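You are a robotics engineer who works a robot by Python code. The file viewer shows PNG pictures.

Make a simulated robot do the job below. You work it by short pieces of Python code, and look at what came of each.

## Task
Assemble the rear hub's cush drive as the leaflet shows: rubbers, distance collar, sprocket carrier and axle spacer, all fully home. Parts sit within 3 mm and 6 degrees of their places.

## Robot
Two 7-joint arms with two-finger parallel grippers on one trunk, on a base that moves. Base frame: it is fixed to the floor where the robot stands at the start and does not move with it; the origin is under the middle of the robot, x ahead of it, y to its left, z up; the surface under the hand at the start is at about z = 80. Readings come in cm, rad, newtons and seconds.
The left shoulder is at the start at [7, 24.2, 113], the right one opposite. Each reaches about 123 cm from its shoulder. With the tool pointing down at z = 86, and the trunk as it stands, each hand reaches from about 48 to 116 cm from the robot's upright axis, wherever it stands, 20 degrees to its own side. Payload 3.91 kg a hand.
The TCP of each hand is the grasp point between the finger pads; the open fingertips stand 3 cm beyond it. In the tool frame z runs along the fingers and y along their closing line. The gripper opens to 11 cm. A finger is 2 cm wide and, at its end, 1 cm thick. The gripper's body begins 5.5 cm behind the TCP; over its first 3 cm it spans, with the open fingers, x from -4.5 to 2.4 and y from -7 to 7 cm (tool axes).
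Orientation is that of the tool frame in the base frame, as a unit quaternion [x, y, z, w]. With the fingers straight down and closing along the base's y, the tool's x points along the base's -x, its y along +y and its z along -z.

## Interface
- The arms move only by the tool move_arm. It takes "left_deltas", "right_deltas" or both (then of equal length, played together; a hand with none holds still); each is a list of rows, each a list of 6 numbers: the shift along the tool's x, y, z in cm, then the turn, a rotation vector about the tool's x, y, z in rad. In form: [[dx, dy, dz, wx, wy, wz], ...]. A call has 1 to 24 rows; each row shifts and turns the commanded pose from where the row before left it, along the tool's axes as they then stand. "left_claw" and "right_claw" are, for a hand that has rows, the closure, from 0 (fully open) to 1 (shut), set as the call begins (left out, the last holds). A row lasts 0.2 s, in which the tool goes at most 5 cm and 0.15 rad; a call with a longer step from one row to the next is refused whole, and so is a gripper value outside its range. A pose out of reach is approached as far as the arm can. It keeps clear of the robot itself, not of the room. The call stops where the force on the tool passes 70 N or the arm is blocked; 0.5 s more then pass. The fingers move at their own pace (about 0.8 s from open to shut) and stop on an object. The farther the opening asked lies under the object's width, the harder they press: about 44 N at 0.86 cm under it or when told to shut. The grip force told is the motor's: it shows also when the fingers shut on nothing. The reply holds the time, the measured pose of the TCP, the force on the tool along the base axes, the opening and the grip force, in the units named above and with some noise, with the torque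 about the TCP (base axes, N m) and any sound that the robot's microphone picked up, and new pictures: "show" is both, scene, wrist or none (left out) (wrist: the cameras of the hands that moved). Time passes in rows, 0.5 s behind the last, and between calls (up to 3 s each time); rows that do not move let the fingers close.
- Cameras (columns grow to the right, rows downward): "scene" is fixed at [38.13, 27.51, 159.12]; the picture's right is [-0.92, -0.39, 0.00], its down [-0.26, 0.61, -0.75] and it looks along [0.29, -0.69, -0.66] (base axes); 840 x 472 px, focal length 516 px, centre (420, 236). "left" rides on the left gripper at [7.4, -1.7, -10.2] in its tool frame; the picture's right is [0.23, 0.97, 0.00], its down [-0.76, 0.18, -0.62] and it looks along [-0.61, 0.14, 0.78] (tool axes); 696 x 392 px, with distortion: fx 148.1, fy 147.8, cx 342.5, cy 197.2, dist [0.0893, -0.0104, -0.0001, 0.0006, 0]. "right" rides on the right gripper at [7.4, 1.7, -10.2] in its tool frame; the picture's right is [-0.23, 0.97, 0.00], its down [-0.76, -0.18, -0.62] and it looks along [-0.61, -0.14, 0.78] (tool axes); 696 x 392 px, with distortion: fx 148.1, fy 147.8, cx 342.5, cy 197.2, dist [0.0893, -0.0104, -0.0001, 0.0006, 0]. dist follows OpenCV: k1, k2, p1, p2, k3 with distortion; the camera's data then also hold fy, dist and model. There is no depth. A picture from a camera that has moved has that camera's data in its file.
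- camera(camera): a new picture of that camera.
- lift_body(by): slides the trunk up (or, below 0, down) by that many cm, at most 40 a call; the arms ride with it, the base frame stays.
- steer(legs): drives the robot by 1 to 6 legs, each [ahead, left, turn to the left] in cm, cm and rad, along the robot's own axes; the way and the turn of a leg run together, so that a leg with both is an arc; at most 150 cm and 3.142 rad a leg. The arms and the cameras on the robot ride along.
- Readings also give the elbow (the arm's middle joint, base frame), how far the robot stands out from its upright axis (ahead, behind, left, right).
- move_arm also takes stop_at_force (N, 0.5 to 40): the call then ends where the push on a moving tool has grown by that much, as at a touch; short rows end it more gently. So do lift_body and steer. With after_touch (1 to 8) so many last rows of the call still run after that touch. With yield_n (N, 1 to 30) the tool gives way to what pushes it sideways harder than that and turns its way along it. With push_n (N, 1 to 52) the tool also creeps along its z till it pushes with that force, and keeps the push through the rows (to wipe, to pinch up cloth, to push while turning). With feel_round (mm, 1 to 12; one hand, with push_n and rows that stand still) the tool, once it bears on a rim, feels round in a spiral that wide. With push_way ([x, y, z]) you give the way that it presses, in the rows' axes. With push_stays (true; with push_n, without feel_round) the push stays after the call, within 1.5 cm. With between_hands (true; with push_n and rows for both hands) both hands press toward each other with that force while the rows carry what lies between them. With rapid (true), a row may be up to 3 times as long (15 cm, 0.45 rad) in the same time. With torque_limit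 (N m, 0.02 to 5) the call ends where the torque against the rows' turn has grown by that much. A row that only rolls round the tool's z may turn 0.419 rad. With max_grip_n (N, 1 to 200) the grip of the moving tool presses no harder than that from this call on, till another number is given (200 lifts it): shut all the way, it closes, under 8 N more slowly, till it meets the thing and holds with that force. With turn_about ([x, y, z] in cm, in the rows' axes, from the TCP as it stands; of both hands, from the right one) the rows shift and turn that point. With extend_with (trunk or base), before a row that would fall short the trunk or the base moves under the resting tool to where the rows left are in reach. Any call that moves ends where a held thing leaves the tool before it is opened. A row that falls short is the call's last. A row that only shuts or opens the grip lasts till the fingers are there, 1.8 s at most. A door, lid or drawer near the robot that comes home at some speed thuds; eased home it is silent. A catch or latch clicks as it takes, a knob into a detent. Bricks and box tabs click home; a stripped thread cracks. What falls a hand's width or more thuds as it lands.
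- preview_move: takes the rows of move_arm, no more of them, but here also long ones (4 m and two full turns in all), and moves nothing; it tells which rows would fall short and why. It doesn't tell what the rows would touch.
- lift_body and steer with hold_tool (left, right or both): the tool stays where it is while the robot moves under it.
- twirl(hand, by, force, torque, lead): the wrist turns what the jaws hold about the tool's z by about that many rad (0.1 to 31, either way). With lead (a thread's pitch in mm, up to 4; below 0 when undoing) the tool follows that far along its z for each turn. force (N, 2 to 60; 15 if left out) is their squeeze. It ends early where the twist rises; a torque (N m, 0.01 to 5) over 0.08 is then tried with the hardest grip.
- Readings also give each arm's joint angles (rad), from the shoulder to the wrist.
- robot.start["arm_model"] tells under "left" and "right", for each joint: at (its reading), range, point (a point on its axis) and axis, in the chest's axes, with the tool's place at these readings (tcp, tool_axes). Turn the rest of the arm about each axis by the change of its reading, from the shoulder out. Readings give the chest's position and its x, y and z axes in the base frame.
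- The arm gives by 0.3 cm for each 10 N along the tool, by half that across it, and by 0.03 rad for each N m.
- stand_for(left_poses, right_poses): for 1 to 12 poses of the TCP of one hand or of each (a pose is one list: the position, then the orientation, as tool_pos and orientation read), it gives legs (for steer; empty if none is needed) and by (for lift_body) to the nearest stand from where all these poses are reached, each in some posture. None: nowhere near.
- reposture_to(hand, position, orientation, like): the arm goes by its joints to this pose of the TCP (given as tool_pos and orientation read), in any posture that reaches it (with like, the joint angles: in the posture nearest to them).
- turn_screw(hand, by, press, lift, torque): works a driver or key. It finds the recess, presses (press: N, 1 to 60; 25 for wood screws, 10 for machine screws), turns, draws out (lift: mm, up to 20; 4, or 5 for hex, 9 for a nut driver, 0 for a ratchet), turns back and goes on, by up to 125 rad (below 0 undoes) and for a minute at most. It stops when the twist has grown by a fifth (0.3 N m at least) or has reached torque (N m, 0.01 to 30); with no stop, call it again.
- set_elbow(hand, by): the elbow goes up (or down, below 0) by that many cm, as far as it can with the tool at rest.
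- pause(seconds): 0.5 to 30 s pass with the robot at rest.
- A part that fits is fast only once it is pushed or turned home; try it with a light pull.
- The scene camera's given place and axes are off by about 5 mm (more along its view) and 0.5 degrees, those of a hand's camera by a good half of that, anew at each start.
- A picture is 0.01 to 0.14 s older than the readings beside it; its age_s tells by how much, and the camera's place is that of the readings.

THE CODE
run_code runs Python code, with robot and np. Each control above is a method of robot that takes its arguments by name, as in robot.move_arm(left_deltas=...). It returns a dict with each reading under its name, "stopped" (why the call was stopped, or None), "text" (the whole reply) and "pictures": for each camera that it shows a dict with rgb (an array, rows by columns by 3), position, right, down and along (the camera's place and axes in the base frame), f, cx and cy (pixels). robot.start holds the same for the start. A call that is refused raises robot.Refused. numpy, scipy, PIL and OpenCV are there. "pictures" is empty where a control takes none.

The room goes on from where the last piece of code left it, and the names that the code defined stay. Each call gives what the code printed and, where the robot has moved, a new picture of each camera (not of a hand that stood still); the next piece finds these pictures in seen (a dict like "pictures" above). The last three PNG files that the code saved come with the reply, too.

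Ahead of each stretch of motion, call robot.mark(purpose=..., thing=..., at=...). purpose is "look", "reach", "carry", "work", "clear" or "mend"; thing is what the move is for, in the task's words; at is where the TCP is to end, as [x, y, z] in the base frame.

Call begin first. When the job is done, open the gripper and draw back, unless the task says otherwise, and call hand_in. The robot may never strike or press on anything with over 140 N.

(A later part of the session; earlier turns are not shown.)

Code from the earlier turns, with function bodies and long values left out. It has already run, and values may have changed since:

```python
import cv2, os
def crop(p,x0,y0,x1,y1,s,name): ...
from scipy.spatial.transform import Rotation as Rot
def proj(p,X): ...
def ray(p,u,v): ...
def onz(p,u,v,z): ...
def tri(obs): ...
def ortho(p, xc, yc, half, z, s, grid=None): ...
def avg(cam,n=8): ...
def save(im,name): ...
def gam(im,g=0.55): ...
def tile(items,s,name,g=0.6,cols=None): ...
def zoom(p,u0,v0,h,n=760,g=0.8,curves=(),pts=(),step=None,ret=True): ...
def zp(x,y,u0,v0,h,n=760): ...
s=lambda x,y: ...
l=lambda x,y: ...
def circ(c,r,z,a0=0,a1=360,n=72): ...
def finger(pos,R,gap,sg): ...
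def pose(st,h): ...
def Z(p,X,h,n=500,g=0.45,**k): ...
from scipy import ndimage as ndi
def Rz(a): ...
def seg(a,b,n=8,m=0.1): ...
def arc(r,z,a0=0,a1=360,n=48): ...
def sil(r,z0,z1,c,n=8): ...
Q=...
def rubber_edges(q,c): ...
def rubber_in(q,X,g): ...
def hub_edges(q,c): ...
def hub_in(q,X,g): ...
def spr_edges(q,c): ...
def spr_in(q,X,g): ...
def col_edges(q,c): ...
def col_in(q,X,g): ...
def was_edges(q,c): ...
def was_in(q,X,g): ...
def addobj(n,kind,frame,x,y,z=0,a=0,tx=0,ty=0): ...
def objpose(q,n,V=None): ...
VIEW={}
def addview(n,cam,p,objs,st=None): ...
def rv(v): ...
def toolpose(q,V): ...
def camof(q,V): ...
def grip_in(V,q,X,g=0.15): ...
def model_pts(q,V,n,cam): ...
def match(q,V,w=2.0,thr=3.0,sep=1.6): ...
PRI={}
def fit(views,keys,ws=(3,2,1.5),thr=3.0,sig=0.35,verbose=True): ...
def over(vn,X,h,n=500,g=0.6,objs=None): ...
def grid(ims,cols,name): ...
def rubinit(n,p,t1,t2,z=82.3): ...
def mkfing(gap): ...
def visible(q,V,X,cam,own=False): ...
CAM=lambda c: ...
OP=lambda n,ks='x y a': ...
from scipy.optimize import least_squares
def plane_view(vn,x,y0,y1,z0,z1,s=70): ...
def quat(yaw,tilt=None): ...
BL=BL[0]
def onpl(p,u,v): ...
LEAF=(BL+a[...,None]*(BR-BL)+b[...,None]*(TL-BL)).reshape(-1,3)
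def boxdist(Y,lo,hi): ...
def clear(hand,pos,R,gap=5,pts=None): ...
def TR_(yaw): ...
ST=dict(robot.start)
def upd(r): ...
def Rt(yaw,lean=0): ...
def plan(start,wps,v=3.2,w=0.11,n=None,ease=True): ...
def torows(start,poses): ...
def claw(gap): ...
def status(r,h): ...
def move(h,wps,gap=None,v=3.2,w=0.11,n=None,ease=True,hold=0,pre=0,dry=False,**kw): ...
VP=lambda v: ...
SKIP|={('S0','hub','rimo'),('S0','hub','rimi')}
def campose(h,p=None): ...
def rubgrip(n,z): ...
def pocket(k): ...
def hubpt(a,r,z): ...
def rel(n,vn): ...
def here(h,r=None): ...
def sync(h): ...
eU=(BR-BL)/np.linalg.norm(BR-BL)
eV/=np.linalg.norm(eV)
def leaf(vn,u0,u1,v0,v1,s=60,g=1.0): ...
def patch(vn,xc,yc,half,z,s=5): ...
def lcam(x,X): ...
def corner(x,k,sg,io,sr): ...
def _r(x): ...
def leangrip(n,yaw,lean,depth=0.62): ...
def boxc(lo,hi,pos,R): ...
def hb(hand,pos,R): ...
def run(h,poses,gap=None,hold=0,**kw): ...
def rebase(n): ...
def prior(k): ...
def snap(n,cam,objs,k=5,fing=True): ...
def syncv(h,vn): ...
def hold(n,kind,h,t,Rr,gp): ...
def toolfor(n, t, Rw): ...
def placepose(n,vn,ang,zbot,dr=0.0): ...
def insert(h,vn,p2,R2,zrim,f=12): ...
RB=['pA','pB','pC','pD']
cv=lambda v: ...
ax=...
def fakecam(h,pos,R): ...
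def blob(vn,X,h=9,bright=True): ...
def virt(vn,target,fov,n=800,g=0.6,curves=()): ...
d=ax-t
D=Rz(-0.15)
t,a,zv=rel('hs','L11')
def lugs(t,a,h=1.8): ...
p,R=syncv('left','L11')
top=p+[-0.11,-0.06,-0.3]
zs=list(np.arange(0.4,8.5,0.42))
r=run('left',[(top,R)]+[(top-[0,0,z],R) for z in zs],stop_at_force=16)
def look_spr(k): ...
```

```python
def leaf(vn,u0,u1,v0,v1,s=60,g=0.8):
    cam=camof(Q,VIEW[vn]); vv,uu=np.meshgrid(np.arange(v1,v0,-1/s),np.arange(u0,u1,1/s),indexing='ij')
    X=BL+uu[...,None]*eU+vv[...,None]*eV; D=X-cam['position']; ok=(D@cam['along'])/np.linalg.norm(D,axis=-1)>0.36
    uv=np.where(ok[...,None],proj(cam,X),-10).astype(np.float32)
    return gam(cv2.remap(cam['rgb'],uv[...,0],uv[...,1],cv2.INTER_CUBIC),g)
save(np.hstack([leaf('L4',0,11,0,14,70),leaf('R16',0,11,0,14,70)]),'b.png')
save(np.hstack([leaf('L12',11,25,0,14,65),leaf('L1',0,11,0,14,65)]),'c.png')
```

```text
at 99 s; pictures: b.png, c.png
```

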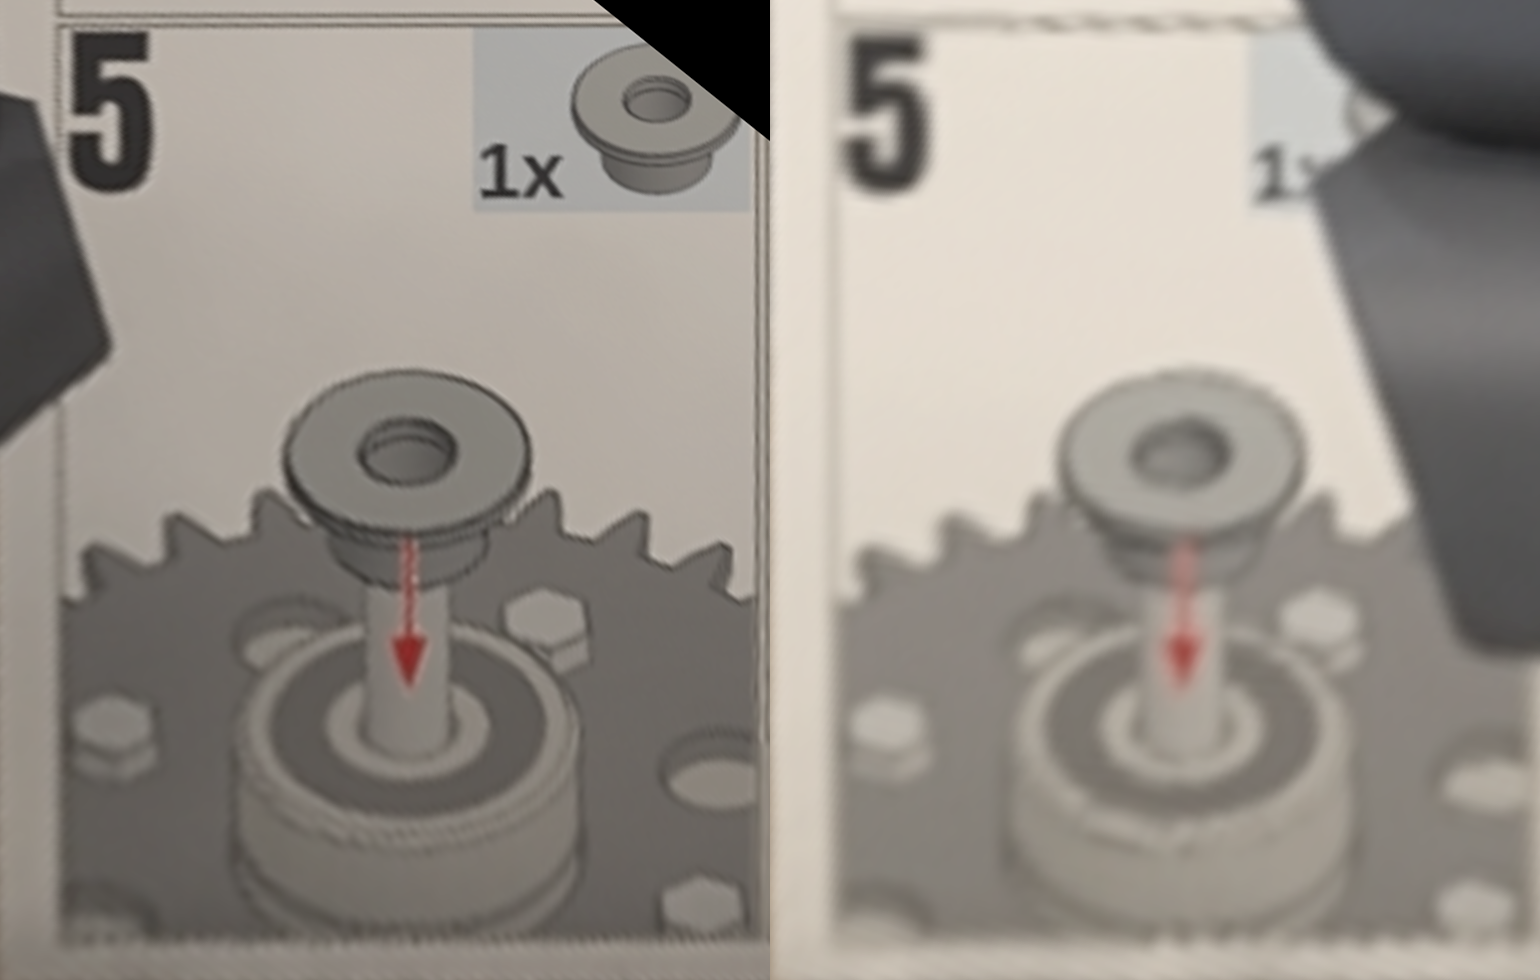

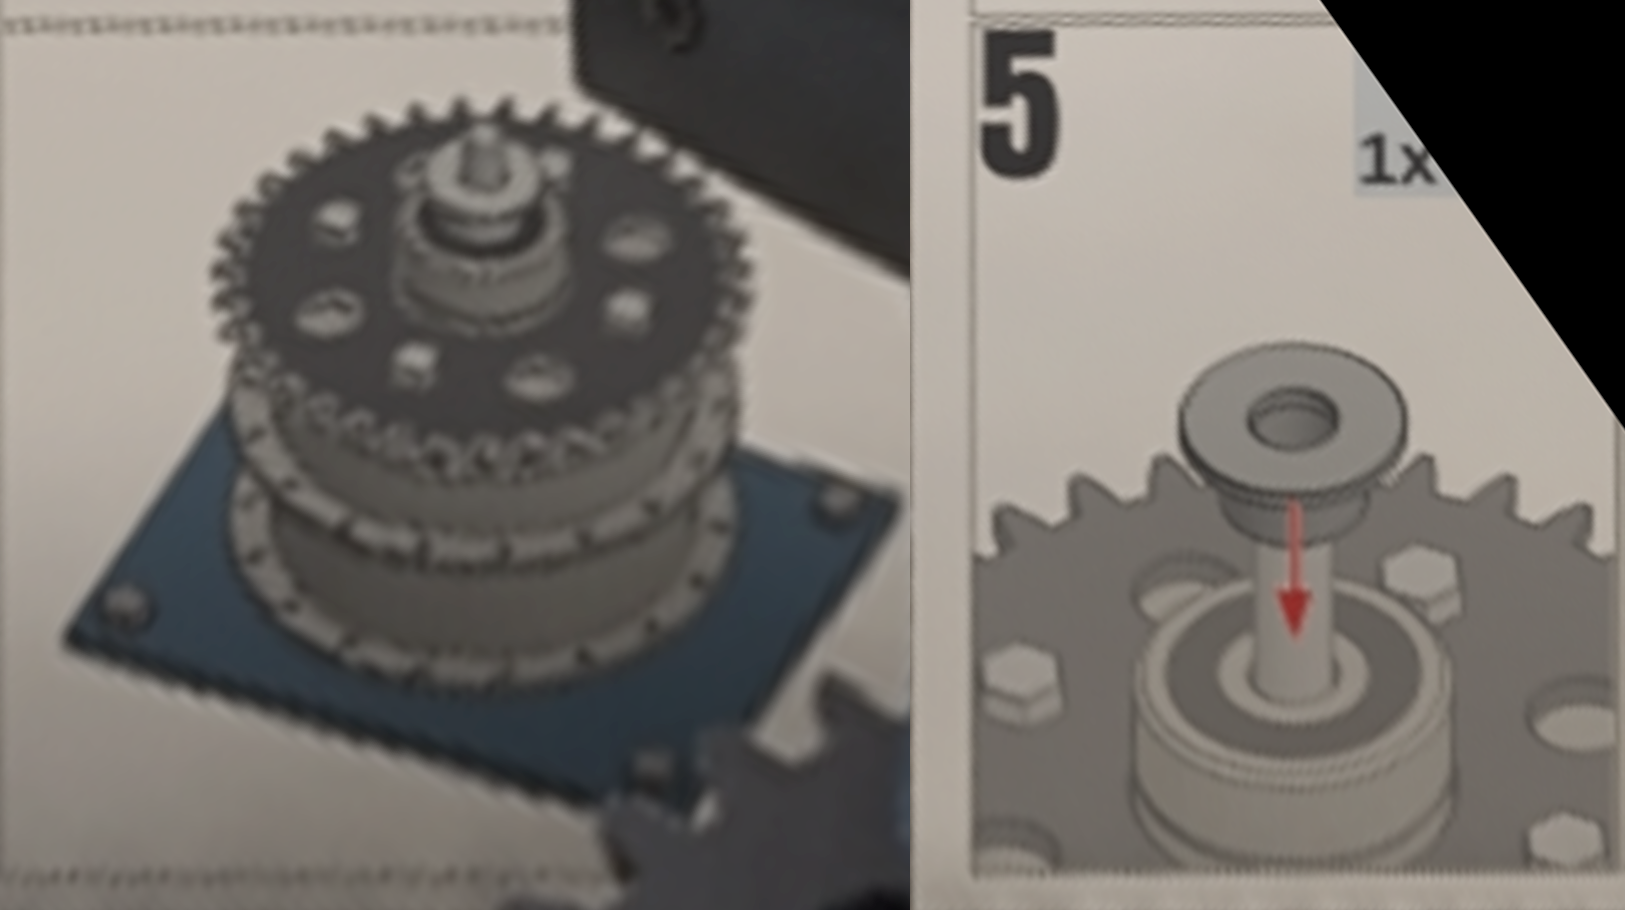

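```python
robot.mark(purpose='work',thing='sprocket carrier',at=[68.03,-49.8,94.8])
p,R=syncv('left','L12')
r=move('left',[(p+[0,-0.03,-1.9],R)],n=7,ease=False,hold=2,stop_at_force=38)
print(r.get('left_mean force'))
look_spr(13)
```

```text
left t 101.4 pos [ 68.12 -49.89  94.93] err [ 0.05 -0.08  2.  ] rot [ 0.05  0.05 -0.13] F [-3.5, -2.9, -7.0] T [0.05, 0.05, 0.01] gap 4.66 grip 44.1 stopped stopped in row 7 (left hand): the force on the tool changed by as much as was asked; the commanded pose now lies on the row's line, as far along as the tool got
   q [1.635, -0.049, -1.609, 1.468, -1.51, 1.529, -2.477] elbow [73.81, 1.03, 116.32] chest [10.84, -2.31, 112.97] []
t: 101.4
left_tool_pos: [68.12, -49.89, 94.93]
left_orientation: [0.524, 0.852, 0.0, -0.001]
left_contact_force: [-3.5, -2.9, -7.0]
left_wrist_torque: [0.05, 0.05, 0.01]
left_finger_gap: 4.66
left_gripper_force: 44.1
left_joint angles: [1.635, -0.049, -1.609, 1.468, -1.51, 1.529, -2.477]
left_elbow: [73.81, 1.03, 116.32]
right_tool_pos: [57.5, -70.89, 95.24]
right_orientation: [0.025, 1.0, 0.001, -0.001]
right_contact_force: [-0.1, -0.9, 0.5]
right_wrist_torque: [0.0, -0.03, -0.01]
right_finger_gap: 2.34
right_gripper_force: 0.1
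right_joint angles: [1.227, 1.429, -1.152, 1.984, 1.548, -1.658, 0.34]
right_elbow: [7.94, -80.78, 110.88]
left joints allow a turn about the tool's z of: [0.349, -5.585]
trunk travel left (down, up): [-57.6, 36.4]
robot x, y, heading: [10.4, -1.05, -0.256]
stands out: [74.0, 27.0, 30.7, 86.5]
chest position: [10.84, -2.31, 112.97]
chest axes: [[0.9681, -0.2506, -0.0088], [0.2506, 0.9681, 0.0065], [0.0068, -0.0085, 0.9999]]
stopped in row 7 (left hand): the force on the tool changed by as much as was asked; the commanded pose now lies on the row's line, as far along as the tool got
None

{'L13': (176, 0.21)}
[-0.05 -0.02 -0.05  0.    0.05 -0.  ]
[ 68.02 -49.83  88.66] -18.211248759981423 [0.01 0.   1.  ]
at 101 s; pictures: scene
```

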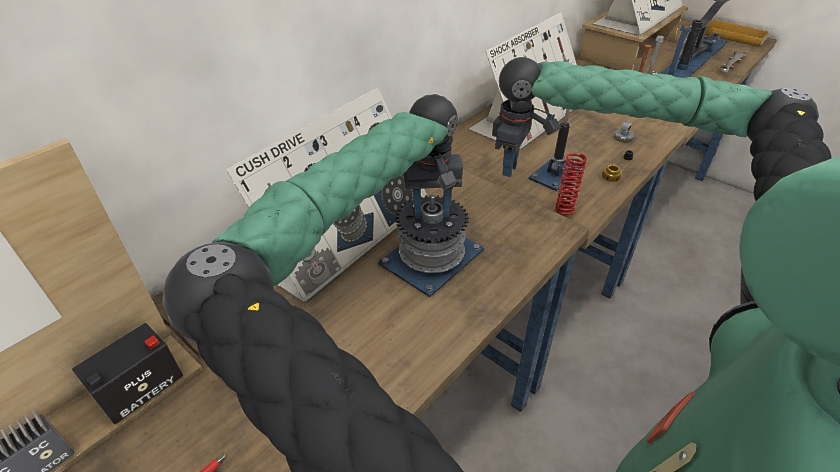

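```python
nW=Rz(-15)@[1,0,0]; tW=Rz(-15)@[0,1,0]
def wallpatch(vn,d,s0,s1,z0,z1,s=3):
    c=cv(vn); zz,ss=np.meshgrid(np.arange(z1,z0,-1/s),np.arange(s1,s0,-1/s),indexing='ij')
    X=d*nW+ss[...,None]*tW+zz[...,None]*np.array([0,0,1.]); uv=np.clip(proj(c,X),-10,2000).astype(np.float32)
    return cv2.remap(c['rgb'].astype(np.float32),uv[...,0],uv[...,1],cv2.INTER_LINEAR)
def hp_(im): a=im.mean(-1); a=ndi.gaussian_filter(a,1.5)-ndi.gaussian_filter(a,9); a=a[6:-6,6:-6]; return (a-a.mean())/(a.std()+1e-6)
print('spacer',np.array([107.2,-20.3,0])@nW,np.array([107.2,-20.3,0])@tW)
for va,vb,box in(('S5','L5',(8,24,84,100)),('S5','L2',(8,24,84,100)),('S5','R14',(8,24,86,104)),('S5','R13',(-75,-45,84,100)),('S5','L2',(-75,-45,84,100))):
    ds=np.arange(110,135,0.5); c=[(hp_(wallpatch(va,d,*box))*hp_(wallpatch(vb,d,*box))).mean() for d in ds]; print(va,vb,ds[np.argmax(c)],round(max(c),2))
grid([zoom(cv('S5'),170,270,110,700,0.8),ortho(cv('S5'),105,-15,25,80,14,5),ortho(cv('L10'),105,-15,25,80,14,5)],3,'b.png')
```

```text
spacer 108.8012751937693 8.137107361322135
S5 L5 121.0 0.33
S5 L2 113.5 0.31
S5 R14 113.5 0.25
S5 R13 119.5 0.11
S5 L2 123.5 0.09
at 101 s; pictures: none, as the robot has not moved
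```

View /workdir/runs/start0/b.png

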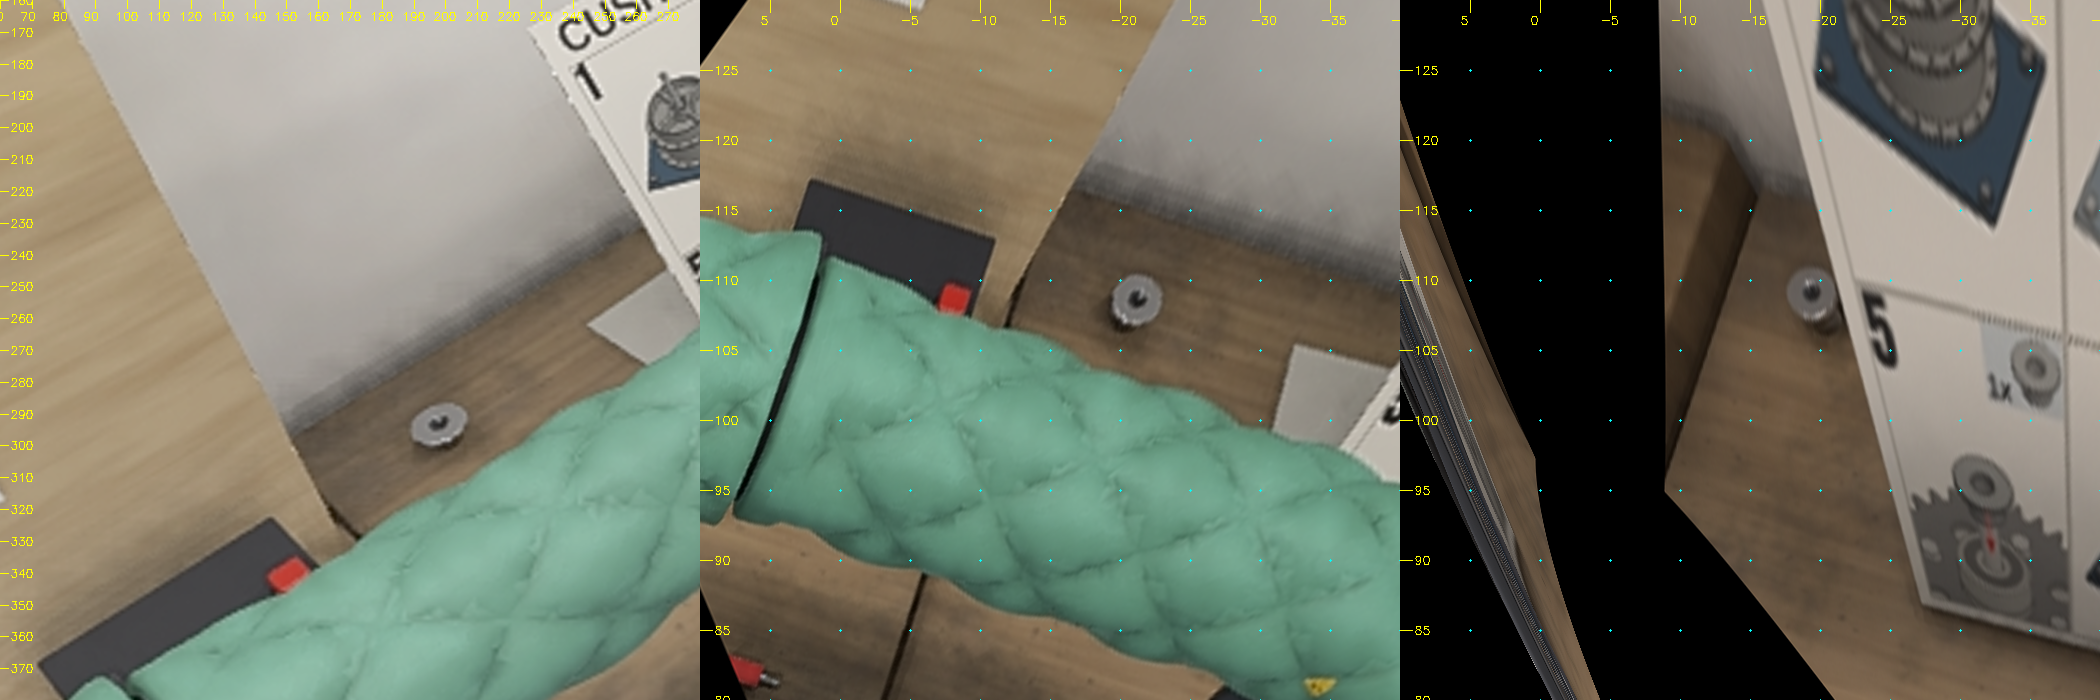

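```python
addview('Sx','scene',VIEW['S8']['p'],['was'])
grid([zoom(cv('S8'),130,260,140,750,0.8),zoom(cv('L2'),530,300,90,750,0.8),zoom(cv('L0'),360,205,50,750,0.8),zoom(cv('R14'),640,260,60,750,0.8),zoom(cv('R15'),610,215,90,750,0.8),zoom(cv('L12'),670,155,26,750,0.8)],3,'c.png')
```

```text
at 101 s; pictures: none, as the robot has not moved
```

View /workdir/runs/start0/c.png

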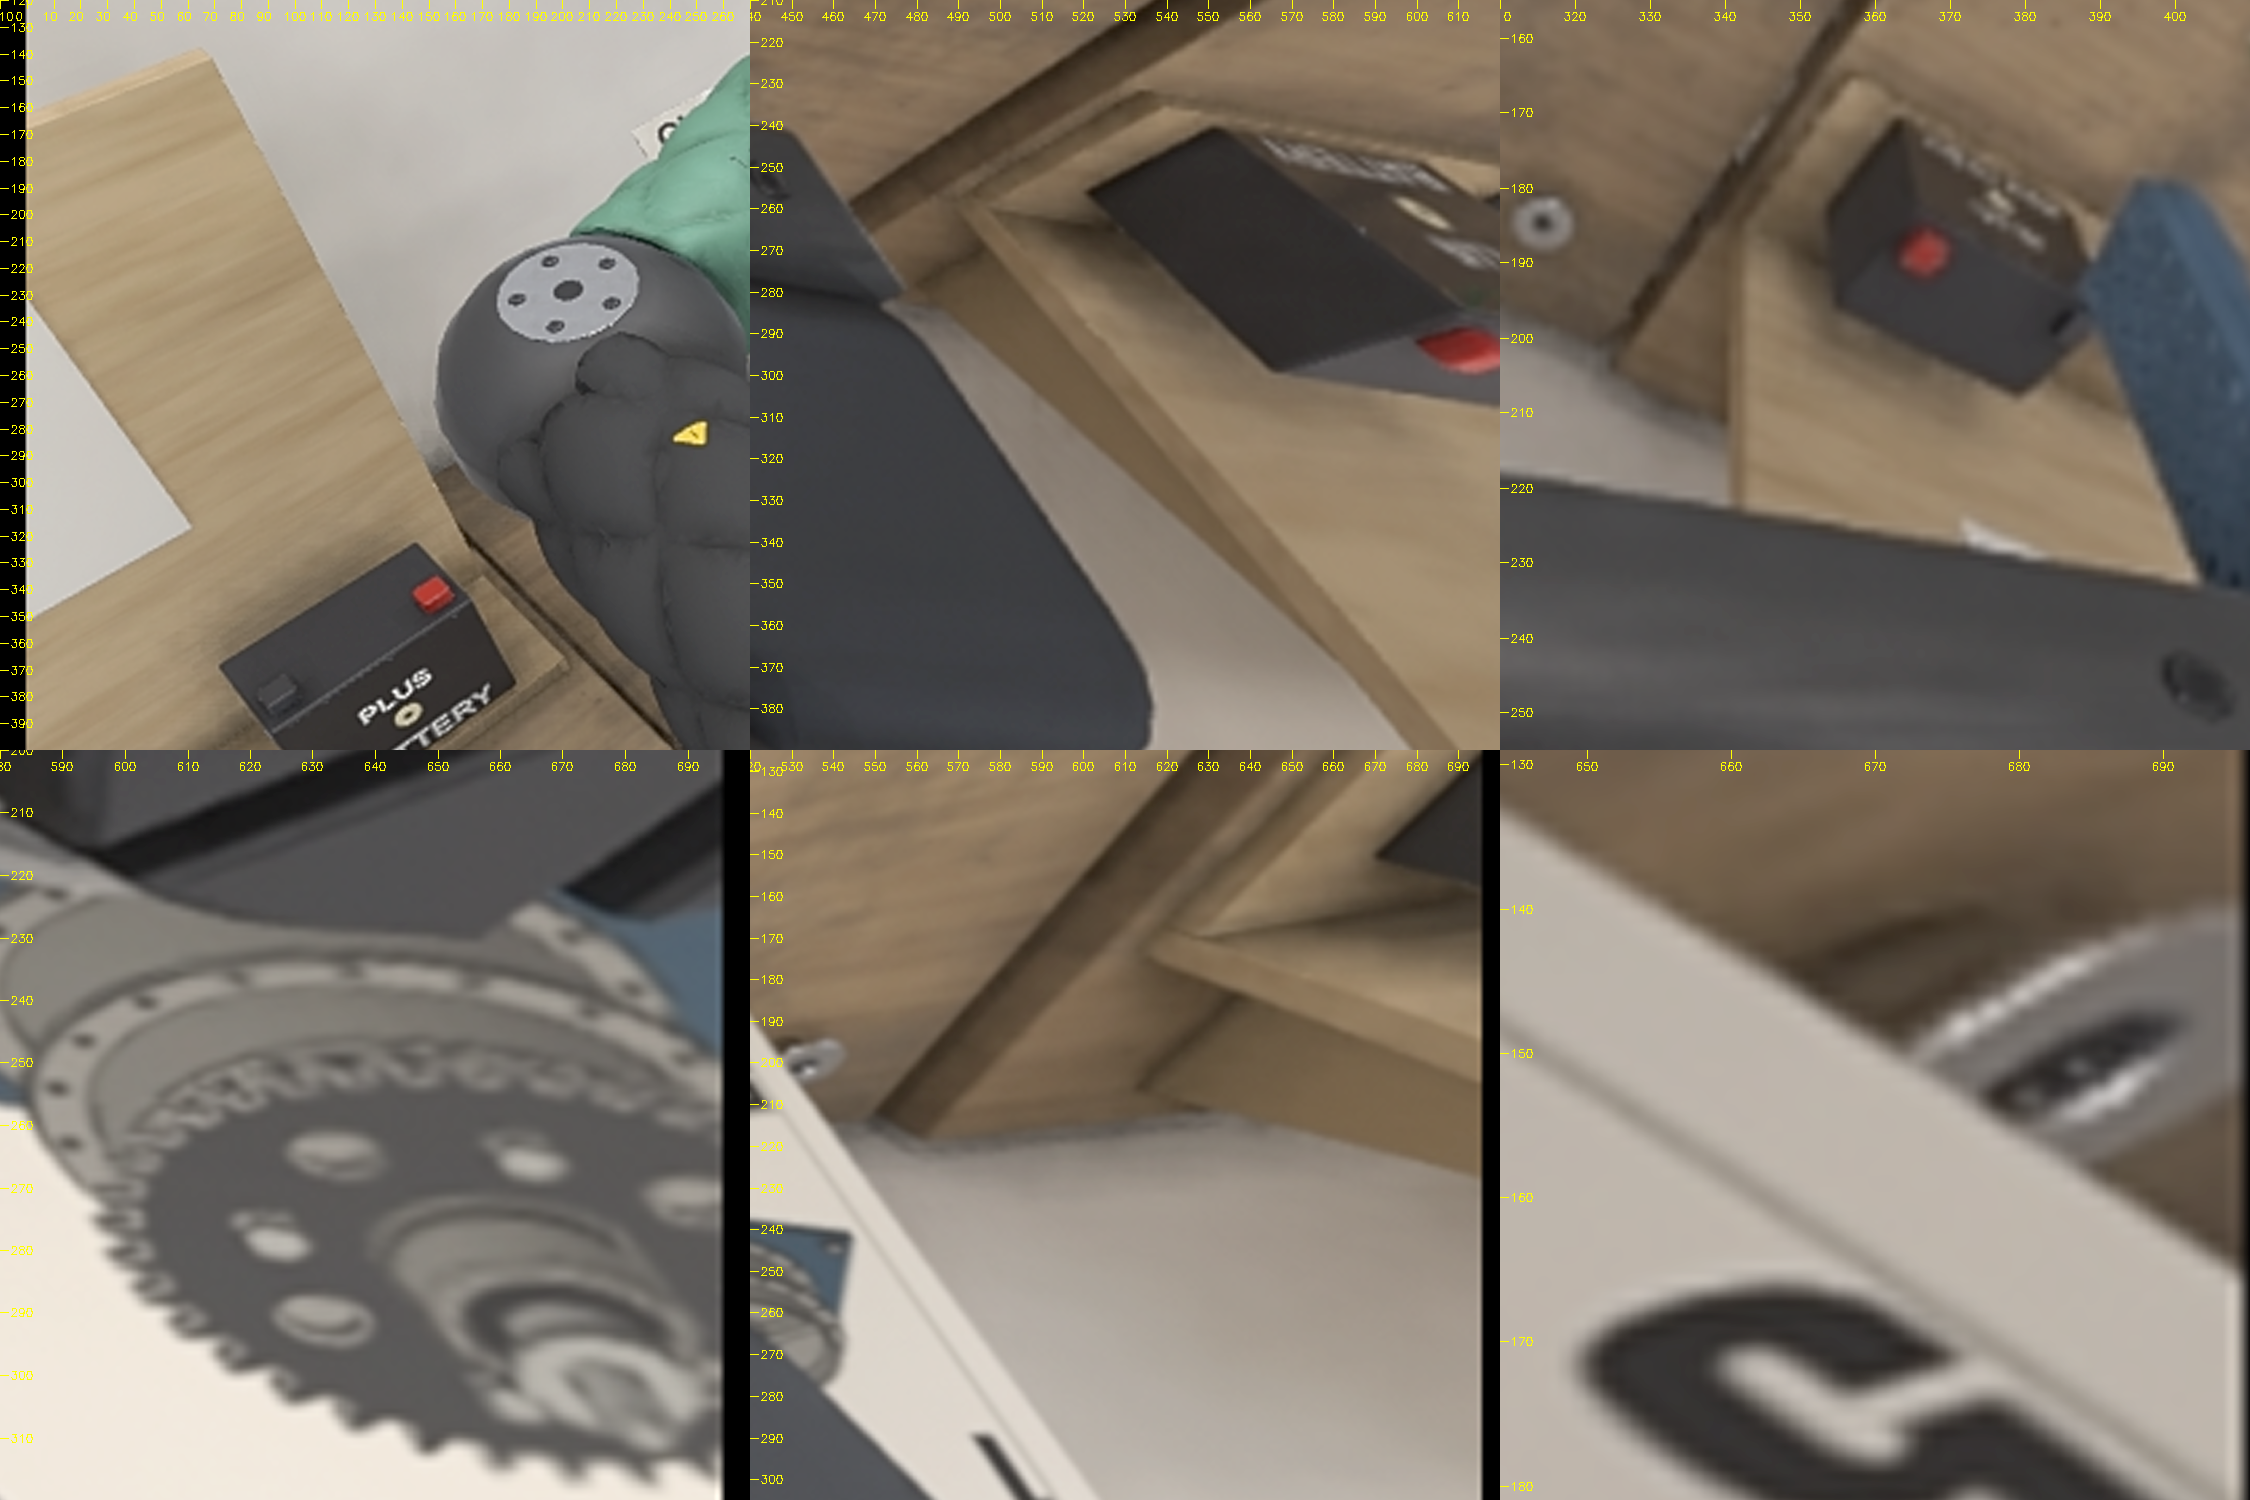

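```python
def pl(c,a,b): n=np.cross(ray(c,*a),ray(c,*b)); n/=np.linalg.norm(n); return n,n@c['position']
n1,d1=pl(cv('S8'),(70,141.5),(170,335)); n2,d2=pl(cv('L2'),(497,259),(609,390))
def edge(z): return np.linalg.solve(np.array([n1,n2,[0,0,1]]),[d1,d2,z])
for z in(85,95,105,115,125): print(edge(z),proj(cv('S8'),edge(z)),proj(cv('L0'),edge(z)))
print('battery corner',tri([(cv('S8'),146,323),(cv('L2'),566,299),(cv('L0'),355,195.5)]))
print('battery front',tri([(cv('S8'),166,344),(cv('L2'),610,284),(cv('L0'),366,182)]))
for v in('L10','L11'): VIEW[v]['objs']=[o for o in VIEW[v]['objs'] if o!='was']+['was']
fit(['S0','L0','L10','L11'],OP('was','x y')+['wr','wh','wi'],ws=(2,1.5))
AM=robot.start['arm_model']
def fk(h,q,st=None):
    st=st or ST; m=AM[h]; R=np.eye(3); t=np.zeros(3); pts=[]
    for i in range(7):
        a=np.array(m['axis'][i]); p=np.array(m['point'][i]); pts.append(R@p+t)
        Ri=Rot.from_rotvec(a/np.linalg.norm(a)*(q[i]-m['at'][i])).as_matrix(); t=R@(p-Ri@p)+t; R=R@Ri
    C=np.array(st['chest axes']).T; c=np.array(st['chest position'])
    return np.array([C@p+c for p in pts]),C@(R@np.array(m['tcp'])+t)+c,C@R@np.array(m['tool_axes']).T
q=np.array(ST['left_joint angles']); P_,tcp,Rq=fk('left',q); print(tcp,P_[3],P_[5]); print(Rq-pose(ST,'left')[1])
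def ik(h,pos,R,q0):
    lo,hi=np.array(AM[h]['range']).T
    def f(q):
        _,t,Rq=fk(h,q); return np.r_[t-pos,30*Rot.from_matrix(Rq@R.T).as_rotvec(),0.3*(q-q0)]
    s=least_squares(f,np.clip(q0,lo+1e-3,hi-1e-3),bounds=(lo,hi)); return s.x,np.linalg.norm(s.fun[:6])
BOARD=np.array([edge(z)+tW*s for z in np.arange(84,118,1.) for s in np.arange(0,40,1.)])
def segd(a,b,Pts):
    t=np.clip((Pts-a)@(b-a)/((b-a)@(b-a)),0,1); return np.linalg.norm(Pts-a-t[:,None]*(b-a),axis=1).min()
gw=np.array([Q['was.x'],Q['was.y'],83.5])
for yaw,lean in((-15,0),(-15,-10),(-40,0),(-15,-20)):
    R=Rt(yaw,lean); g=gw-[0,0,2.1]-2.1*R[:,2]; qq,e=ik('left',g,R,q); P_,_,_=fk('left',qq)
    print(yaw,lean,qq,round(e,2),'elbow',P_[3],'wrist',P_[5],'fore-board',round(segd(P_[3],P_[5],BOARD),1),'fore-leaf',round(segd(P_[3],P_[5],LEAF),1),clear('left',g,R),clear('left',g,R,pts=BOARD))
```

```text
[103.39  -9.08  85.  ] [166.74 328.7 ] [343.   187.31]
[103.53  -9.21  95.  ] [147.02 290.53] [342.67 203.6 ]
[103.67  -9.33 105.  ] [124.11 246.21] [342.23 225.62]
[103.82  -9.46 115.  ] [ 97.2  194.12] [341.6  257.53]
[103.96  -9.58 125.  ] [ 65.11 132.02] [340.61 309.14]
battery corner (array([101.28,  -5.22,  91.99]), [array([-0.2,  0.2]), array([ 0.6, -0.1]), array([-0.3,  0.1])])
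battery front (array([94.99, -3.17, 91.86]), [array([0.5, 0.9]), array([1. , 0.5]), array([-0.4,  0.3])])
was.x=107.19(0.02)  was.y=-20.37(0.01)  wr=1.64(0.01)  wh=1.43(0.02)  wi=0.57(0.01)
{'S0': (839, 0.1), 'L0': (426, 0.2), 'L10': (223, 0.2), 'L11': (225, 0.2)}
[ 67.28 -49.2   95.84] [ 73.31   0.59 116.38] [ 67.17 -49.06 114.84]
[[ 0.    0.    0.01]
 [ 0.   -0.   -0.01]
 [-0.01  0.    0.  ]]
-15 0 [ 1.51  0.3  -1.68  1.03 -1.56  1.43 -2.41] 0.0 elbow [ 76.95  18.93 109.39] wrist [107.18 -20.37 102.49] fore-board 3.9 fore-leaf 12.9 {'fing': np.float64(13.0), 'body': np.float64(9.0), 'up': np.float64(5.0), 'cam': np.float64(7.6)} {'fing': np.float64(7.9), 'body': np.float64(4.7), 'up': np.float64(3.3), 'cam': np.float64(8.7)}
-15 -10 [ 1.52  0.36 -1.7   1.18 -1.69  1.3  -2.3 ] 0.0 elbow [ 76.96  22.23 109.87] wrist [103.65 -19.42 102.17] fore-board 5.5 fore-leaf 12.2 {'fing': np.float64(12.3), 'body': np.float64(8.0), 'up': np.float64(4.6), 'cam': np.float64(7.6)} {'fing': np.float64(7.1), 'body': np.float64(3.4), 'up': np.float64(2.3), 'cam': np.float64(8.8)}
-40 0 [ 1.51  0.3  -1.68  1.03 -1.56  1.43 -2.85] 0.0 elbow [ 76.95  18.94 109.36] wrist [107.18 -20.37 102.49] fore-board 3.9 fore-leaf 12.9 {'fing': np.float64(12.5), 'body': np.float64(8.4), 'up': np.float64(6.0), 'cam': np.float64(10.2)} {'fing': np.float64(9.1), 'body': np.float64(7.4), 'up': np.float64(5.9), 'cam': np.float64(5.1)}
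-15 -20 [ 1.51  0.41 -1.71  1.3  -1.87  1.19 -2.17] 0.0 elbow [ 76.78  24.93 109.62] wrist [100.22 -18.5  101.22] fore-board 7.4 fore-leaf 12.2 {'fing': np.float64(11.7), 'body': np.float64(7.2), 'up': np.float64(4.6), 'cam': np.float64(7.6)} {'fing': np.float64(6.4), 'body': np.float64(2.7), 'up': np.float64(2.3), 'cam': np.float64(9.0)}
at 101 s; pictures: none, as the robot has not moved
```

```python
BOARD=np.array([edge(z)+tW*s+nW*w for z in np.arange(82,125,1.) for s in np.arange(0,40,1.) for w in(0,2)])
def wgrip(yaw,lean,d=0.65):
    R=Rt(yaw,lean); c=np.array([Q['was.x'],Q['was.y'],Q['zt']+1.32]); return c+R[:,2]*(d-3),R
def report(g,R,qq):
    qq,e=ik('left',g,R,qq); P_,_,_=fk('left',qq)
    return qq,(round(e,2),round(segd(P_[3],P_[5],BOARD),1),round(segd(P_[3],P_[5],LEAF),1),min(clear('left',g,R).values()),min(clear('left',g,R,pts=BOARD).values()))
for yaw in(-5,5,12,20):
    for lean in(-15,-20,-25):
        g,R=wgrip(yaw,lean); qq,o=report(g,R,q); print(yaw,lean,qq,'ik,fore-board,fore-leaf,hand-leaf,hand-board',[float(a) for a in o])
```

```text
-5 -15 [ 1.52  0.37 -1.71  1.24 -1.79  1.28 -2.05] ik,fore-board,fore-leaf,hand-leaf,hand-board [0.0, 7.0, 11.2, 3.2, 2.9]
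-5 -20 [ 1.52  0.39 -1.71  1.29 -1.89  1.24 -1.99] ik,fore-board,fore-leaf,hand-leaf,hand-board [0.0, 8.2, 10.9, 3.0, 2.9]
-5 -25 [ 1.51  0.41 -1.71  1.34 -2.    1.22 -1.92] ik,fore-board,fore-leaf,hand-leaf,hand-board [0.0, 9.4, 10.8, 2.8, 2.9]
5 -15 [ 1.53  0.35 -1.72  1.22 -1.81  1.32 -1.88] ik,fore-board,fore-leaf,hand-leaf,hand-board [0.0, 7.5, 10.2, 2.4, 3.2]
5 -20 [ 1.52  0.37 -1.72  1.27 -1.91  1.3  -1.82] ik,fore-board,fore-leaf,hand-leaf,hand-board [0.0, 8.7, 9.7, 1.6, 3.2]
5 -25 [ 1.52  0.38 -1.72  1.32 -2.01  1.29 -1.75] ik,fore-board,fore-leaf,hand-leaf,hand-board [0.0, 10.0, 9.2, 1.1, 3.2]
12 -15 [ 1.53  0.34 -1.72  1.2  -1.81  1.34 -1.76] ik,fore-board,fore-leaf,hand-leaf,hand-board [0.0, 7.8, 9.6, 1.4, 3.2]
12 -20 [ 1.53  0.35 -1.73  1.25 -1.91  1.33 -1.7 ] ik,fore-board,fore-leaf,hand-leaf,hand-board [0.0, 9.1, 8.8, 1.0, 3.3]
12 -25 [ 1.52  0.35 -1.73  1.29 -2.01  1.33 -1.64] ik,fore-board,fore-leaf,hand-leaf,hand-board [0.0, 10.4, 8.2, 0.6, 3.3]
20 -15 [ 1.53  0.32 -1.73  1.18 -1.81  1.38 -1.63] ik,fore-board,fore-leaf,hand-leaf,hand-board [0.0, 8.0, 9.0, 0.0, 3.1]
20 -20 [ 1.53  0.33 -1.74  1.23 -1.9   1.38 -1.57] ik,fore-board,fore-leaf,hand-leaf,hand-board [0.0, 9.3, 7.9, 0.0, 3.2]
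20 -25 [ 1.53  0.33 -1.74  1.26 -2.    1.38 -1.52] ik,fore-board,fore-leaf,hand-leaf,hand-board [0.0, 10.7, 7.0, 0.0, 3.5]
at 101 s; pictures: none, as the robot has not moved
```

```python
gw,Rw=wgrip(-5,-22); pre=gw-4.5*Rw[:,2]; print(gw,pre)
p,R=syncv('left','L13')
wps=[(p+[0,0,3],R),(p+[0.3,0.5,6.2],R),(np.array([72,-38,102.5]),Rt(-45,-6)),(np.array([84,-23,99.]),Rt(-18,-17)),(np.array([97,-19.3,94.]),Rt(-6,-22)),(pre,Rw)]
qq=q.copy()
for a,b in plan((p,R),wps,3.0):
    qq,o=report(a,b,qq); print(a,[float(x) for x in o])
move('left',wps,v=3.0,dry=True)
```

```text
[106.31 -20.29  83.52] [104.63 -20.14  87.7 ]
[ 68.09 -49.87  95.63] [0.0, 31.6, 27.6, 13.3, 45.5]
[ 68.09 -49.87  97.85] [0.0, 31.6, 28.7, 14.4, 45.5]
[ 68.35 -49.45 100.96] [0.0, 31.7, 30.2, 15.8, 45.0]
[ 68.86 -47.99 101.66] [0.0, 31.3, 30.7, 16.2, 43.7]
[ 69.66 -45.1  102.11] [0.0, 30.8, 31.3, 16.5, 41.3]
[ 70.67 -41.64 102.39] [0.0, 30.4, 31.7, 16.7, 38.6]
[ 71.8  -38.46 102.5 ] [0.0, 30.1, 31.9, 16.7, 35.7]
[ 73.06 -35.85 102.41] [0.0, 30.0, 31.9, 16.3, 32.7]
[ 74.56 -33.18 102.1 ] [0.0, 29.7, 31.6, 15.6, 29.6]
[ 76.28 -30.53 101.62] [0.0, 29.3, 30.9, 14.7, 26.4]
[ 78.17 -28.04 101.  ] [0.0, 28.7, 30.1, 13.6, 23.5]
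[ 80.2  -25.84 100.3 ] [0.0, 27.8, 29.0, 12.6, 20.7]
[ 82.32 -24.04  99.56] [0.0, 26.7, 27.7, 11.1, 18.2]
[ 84.51 -22.75  98.83] [0.0, 25.4, 26.4, 9.2, 16.0]
[ 87.   -21.65  98.03] [0.0, 23.6, 24.7, 7.0, 13.6]
[ 89.75 -20.66  97.1 ] [0.0, 21.5, 22.8, 5.3, 11.0]
[ 92.6  -19.87  96.04] [0.0, 19.2, 20.9, 5.1, 8.3]
[ 95.36 -19.39  94.84] [0.0, 17.1, 18.9, 3.8, 6.0]
[ 97.87 -19.3   93.49] [0.0, 15.1, 16.9, 3.7, 4.1]
[100.22 -19.39  91.82] [0.0, 13.1, 15.0, 3.5, 2.9]
[102.47 -19.64  89.85] [0.0, 11.3, 13.2, 3.3, 2.6]
[104.1  -19.99  88.25] [0.0, 10.2, 12.0, 3.0, 2.8]
[104.63 -20.14  87.7 ] [0.0, 9.8, 11.7, 2.9, 2.9]
23 rows; max 3.621133341735375 0.08243776391139844 leaflet 2.9
every row is in reach
at 101 s; pictures: scene
```

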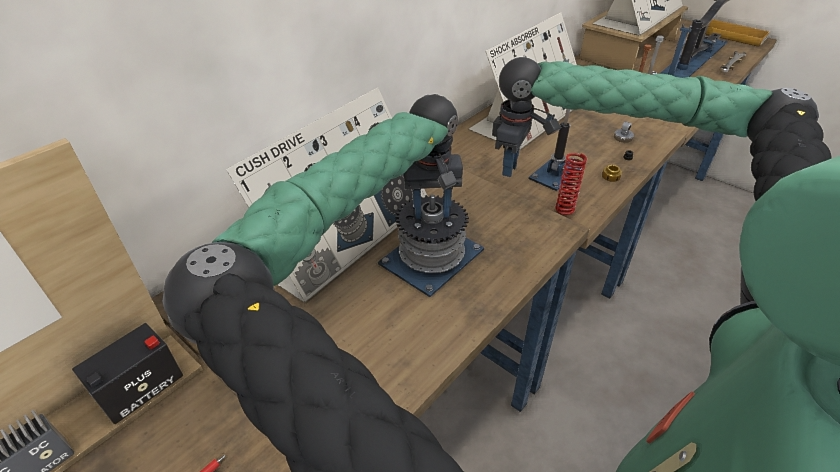

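```python
robot.mark(purpose='clear',thing='sprocket carrier',at=[float(a) for a in p+[0,0,6]])
r=move('left',[(p+[0,0,-0.1],R)],gap=5.5,n=1,ease=False,hold=1)
robot.mark(purpose='reach',thing='axle spacer',at=[float(a) for a in gw])
r=move('left',wps,v=3.0)
P_,_,_=fk('left',np.array(ST['left_joint angles'])); print('fore-board',segd(P_[3],P_[5],BOARD))
snap('L14','left',['was'])
addview('S10','scene',avg('scene'),['hub','ws']); PRI['ws.z']=(88.6,0.5)
Q.update({'ws.x':68.02,'ws.y':-49.81,'ws.z':88.62,'ws.a':-18.2})
snap('R20','right',['hub','ws'])
fit(['S10','R20'],VP('R20')+OP('ws','x y z a'),ws=(2,1.5))
grid([over('L14','was',45,750,0.6),over('S10',(432,220),50,750,0.6,objs=['ws'])],2,'a.png')
```

```text
left t 102.1 pos [ 68.3  -49.52  94.73] err [ 0.21  0.35 -0.06] rot [ 0.26 -0.5  -0.01] F [0.0, 0.7, -0.5] T [0.01, 0.02, -0.01] gap 5.52 grip 0.1 stopped None
   q [1.635, -0.047, -1.614, 1.471, -1.515, 1.531, -2.475] elbow [73.73, 0.82, 116.29] chest [11.03, -2.24, 112.99] []
left t 107.1 pos [104.75 -20.2   87.93] err [ 0.12 -0.06  0.23] rot [-0.02 -0.28 -0.37] F [0.8, -0.2, 0.0] T [-0.01, 0.03, 0.01] gap 5.52 grip 0.0 stopped None
   q [1.59, 0.435, -1.719, 1.421, -1.909, 1.279, -1.915] elbow [77.14, 26.51, 113.23] chest [11.12, -1.95, 112.58] []
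fore-board 10.081545438484442
ws.x=68.08(0.01)  ws.y=-49.85(0.02)  ws.z=88.57(0.01)  ws.a=-17.58(0.22)
{'S10': (179, 0.11), 'R20': (151, 0.2)}
at 107 s; pictures: scene, left, a.png
```

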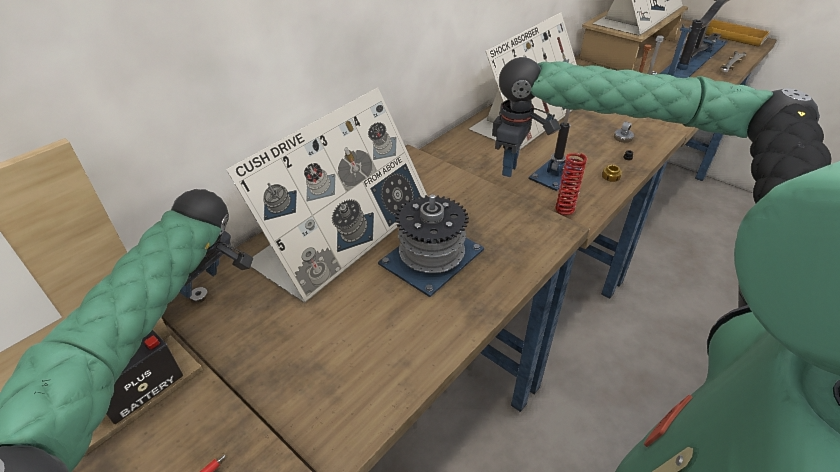

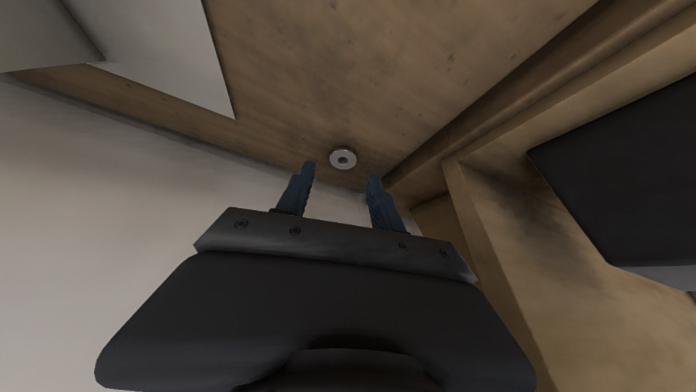

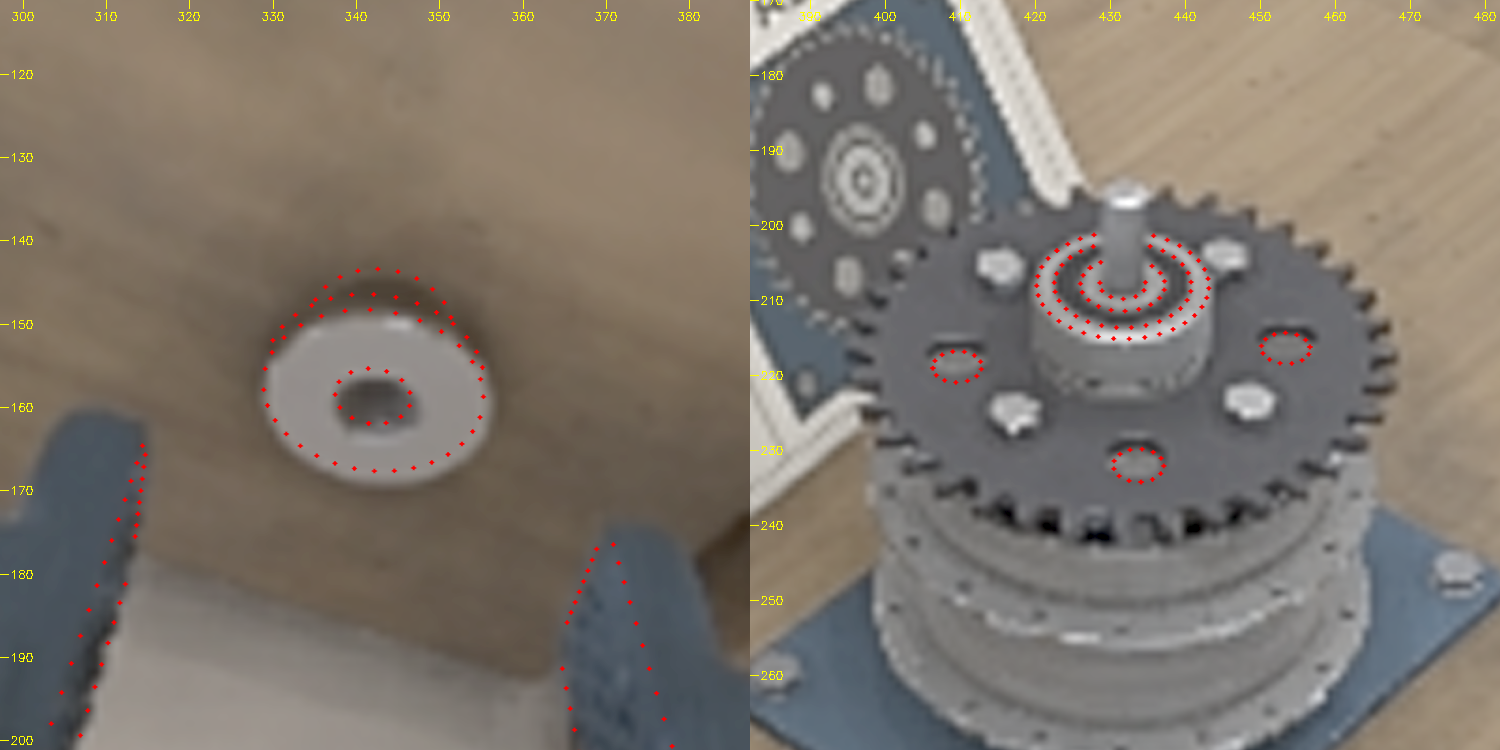

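```python
Q.update(wh=1.55,wr=1.68); Q['was.x']+=0.08
SKIP|={('was','low'),('was','bot')}
fit(['S0','L0','L10','L11','L14'],OP('was','x y')+['wr','wh','wi']+VP('L14'),ws=(2.5,1.5,1.5))
print(np.array([Q[k] for k in VP('L14')]))
grid([over('L14','was',25,600,0.6),over('S0','was',14,600,0.6),over('L10','was',20,600,0.6)],3,'b.png')
```

```text
was.x=107.28(0.02)  was.y=-20.35(0.01)  wr=1.72(0.01)  wh=1.32(0.02)  wi=0.57(0.01)
{'S0': (833, 0.1), 'L0': (427, 0.2), 'L10': (206, 0.17), 'L11': (208, 0.2), 'L14': (66, 0.11)}
[-0.09 -0.07 -0.1  -0.01  0.03 -0.01]
at 107 s; pictures: b.png
```

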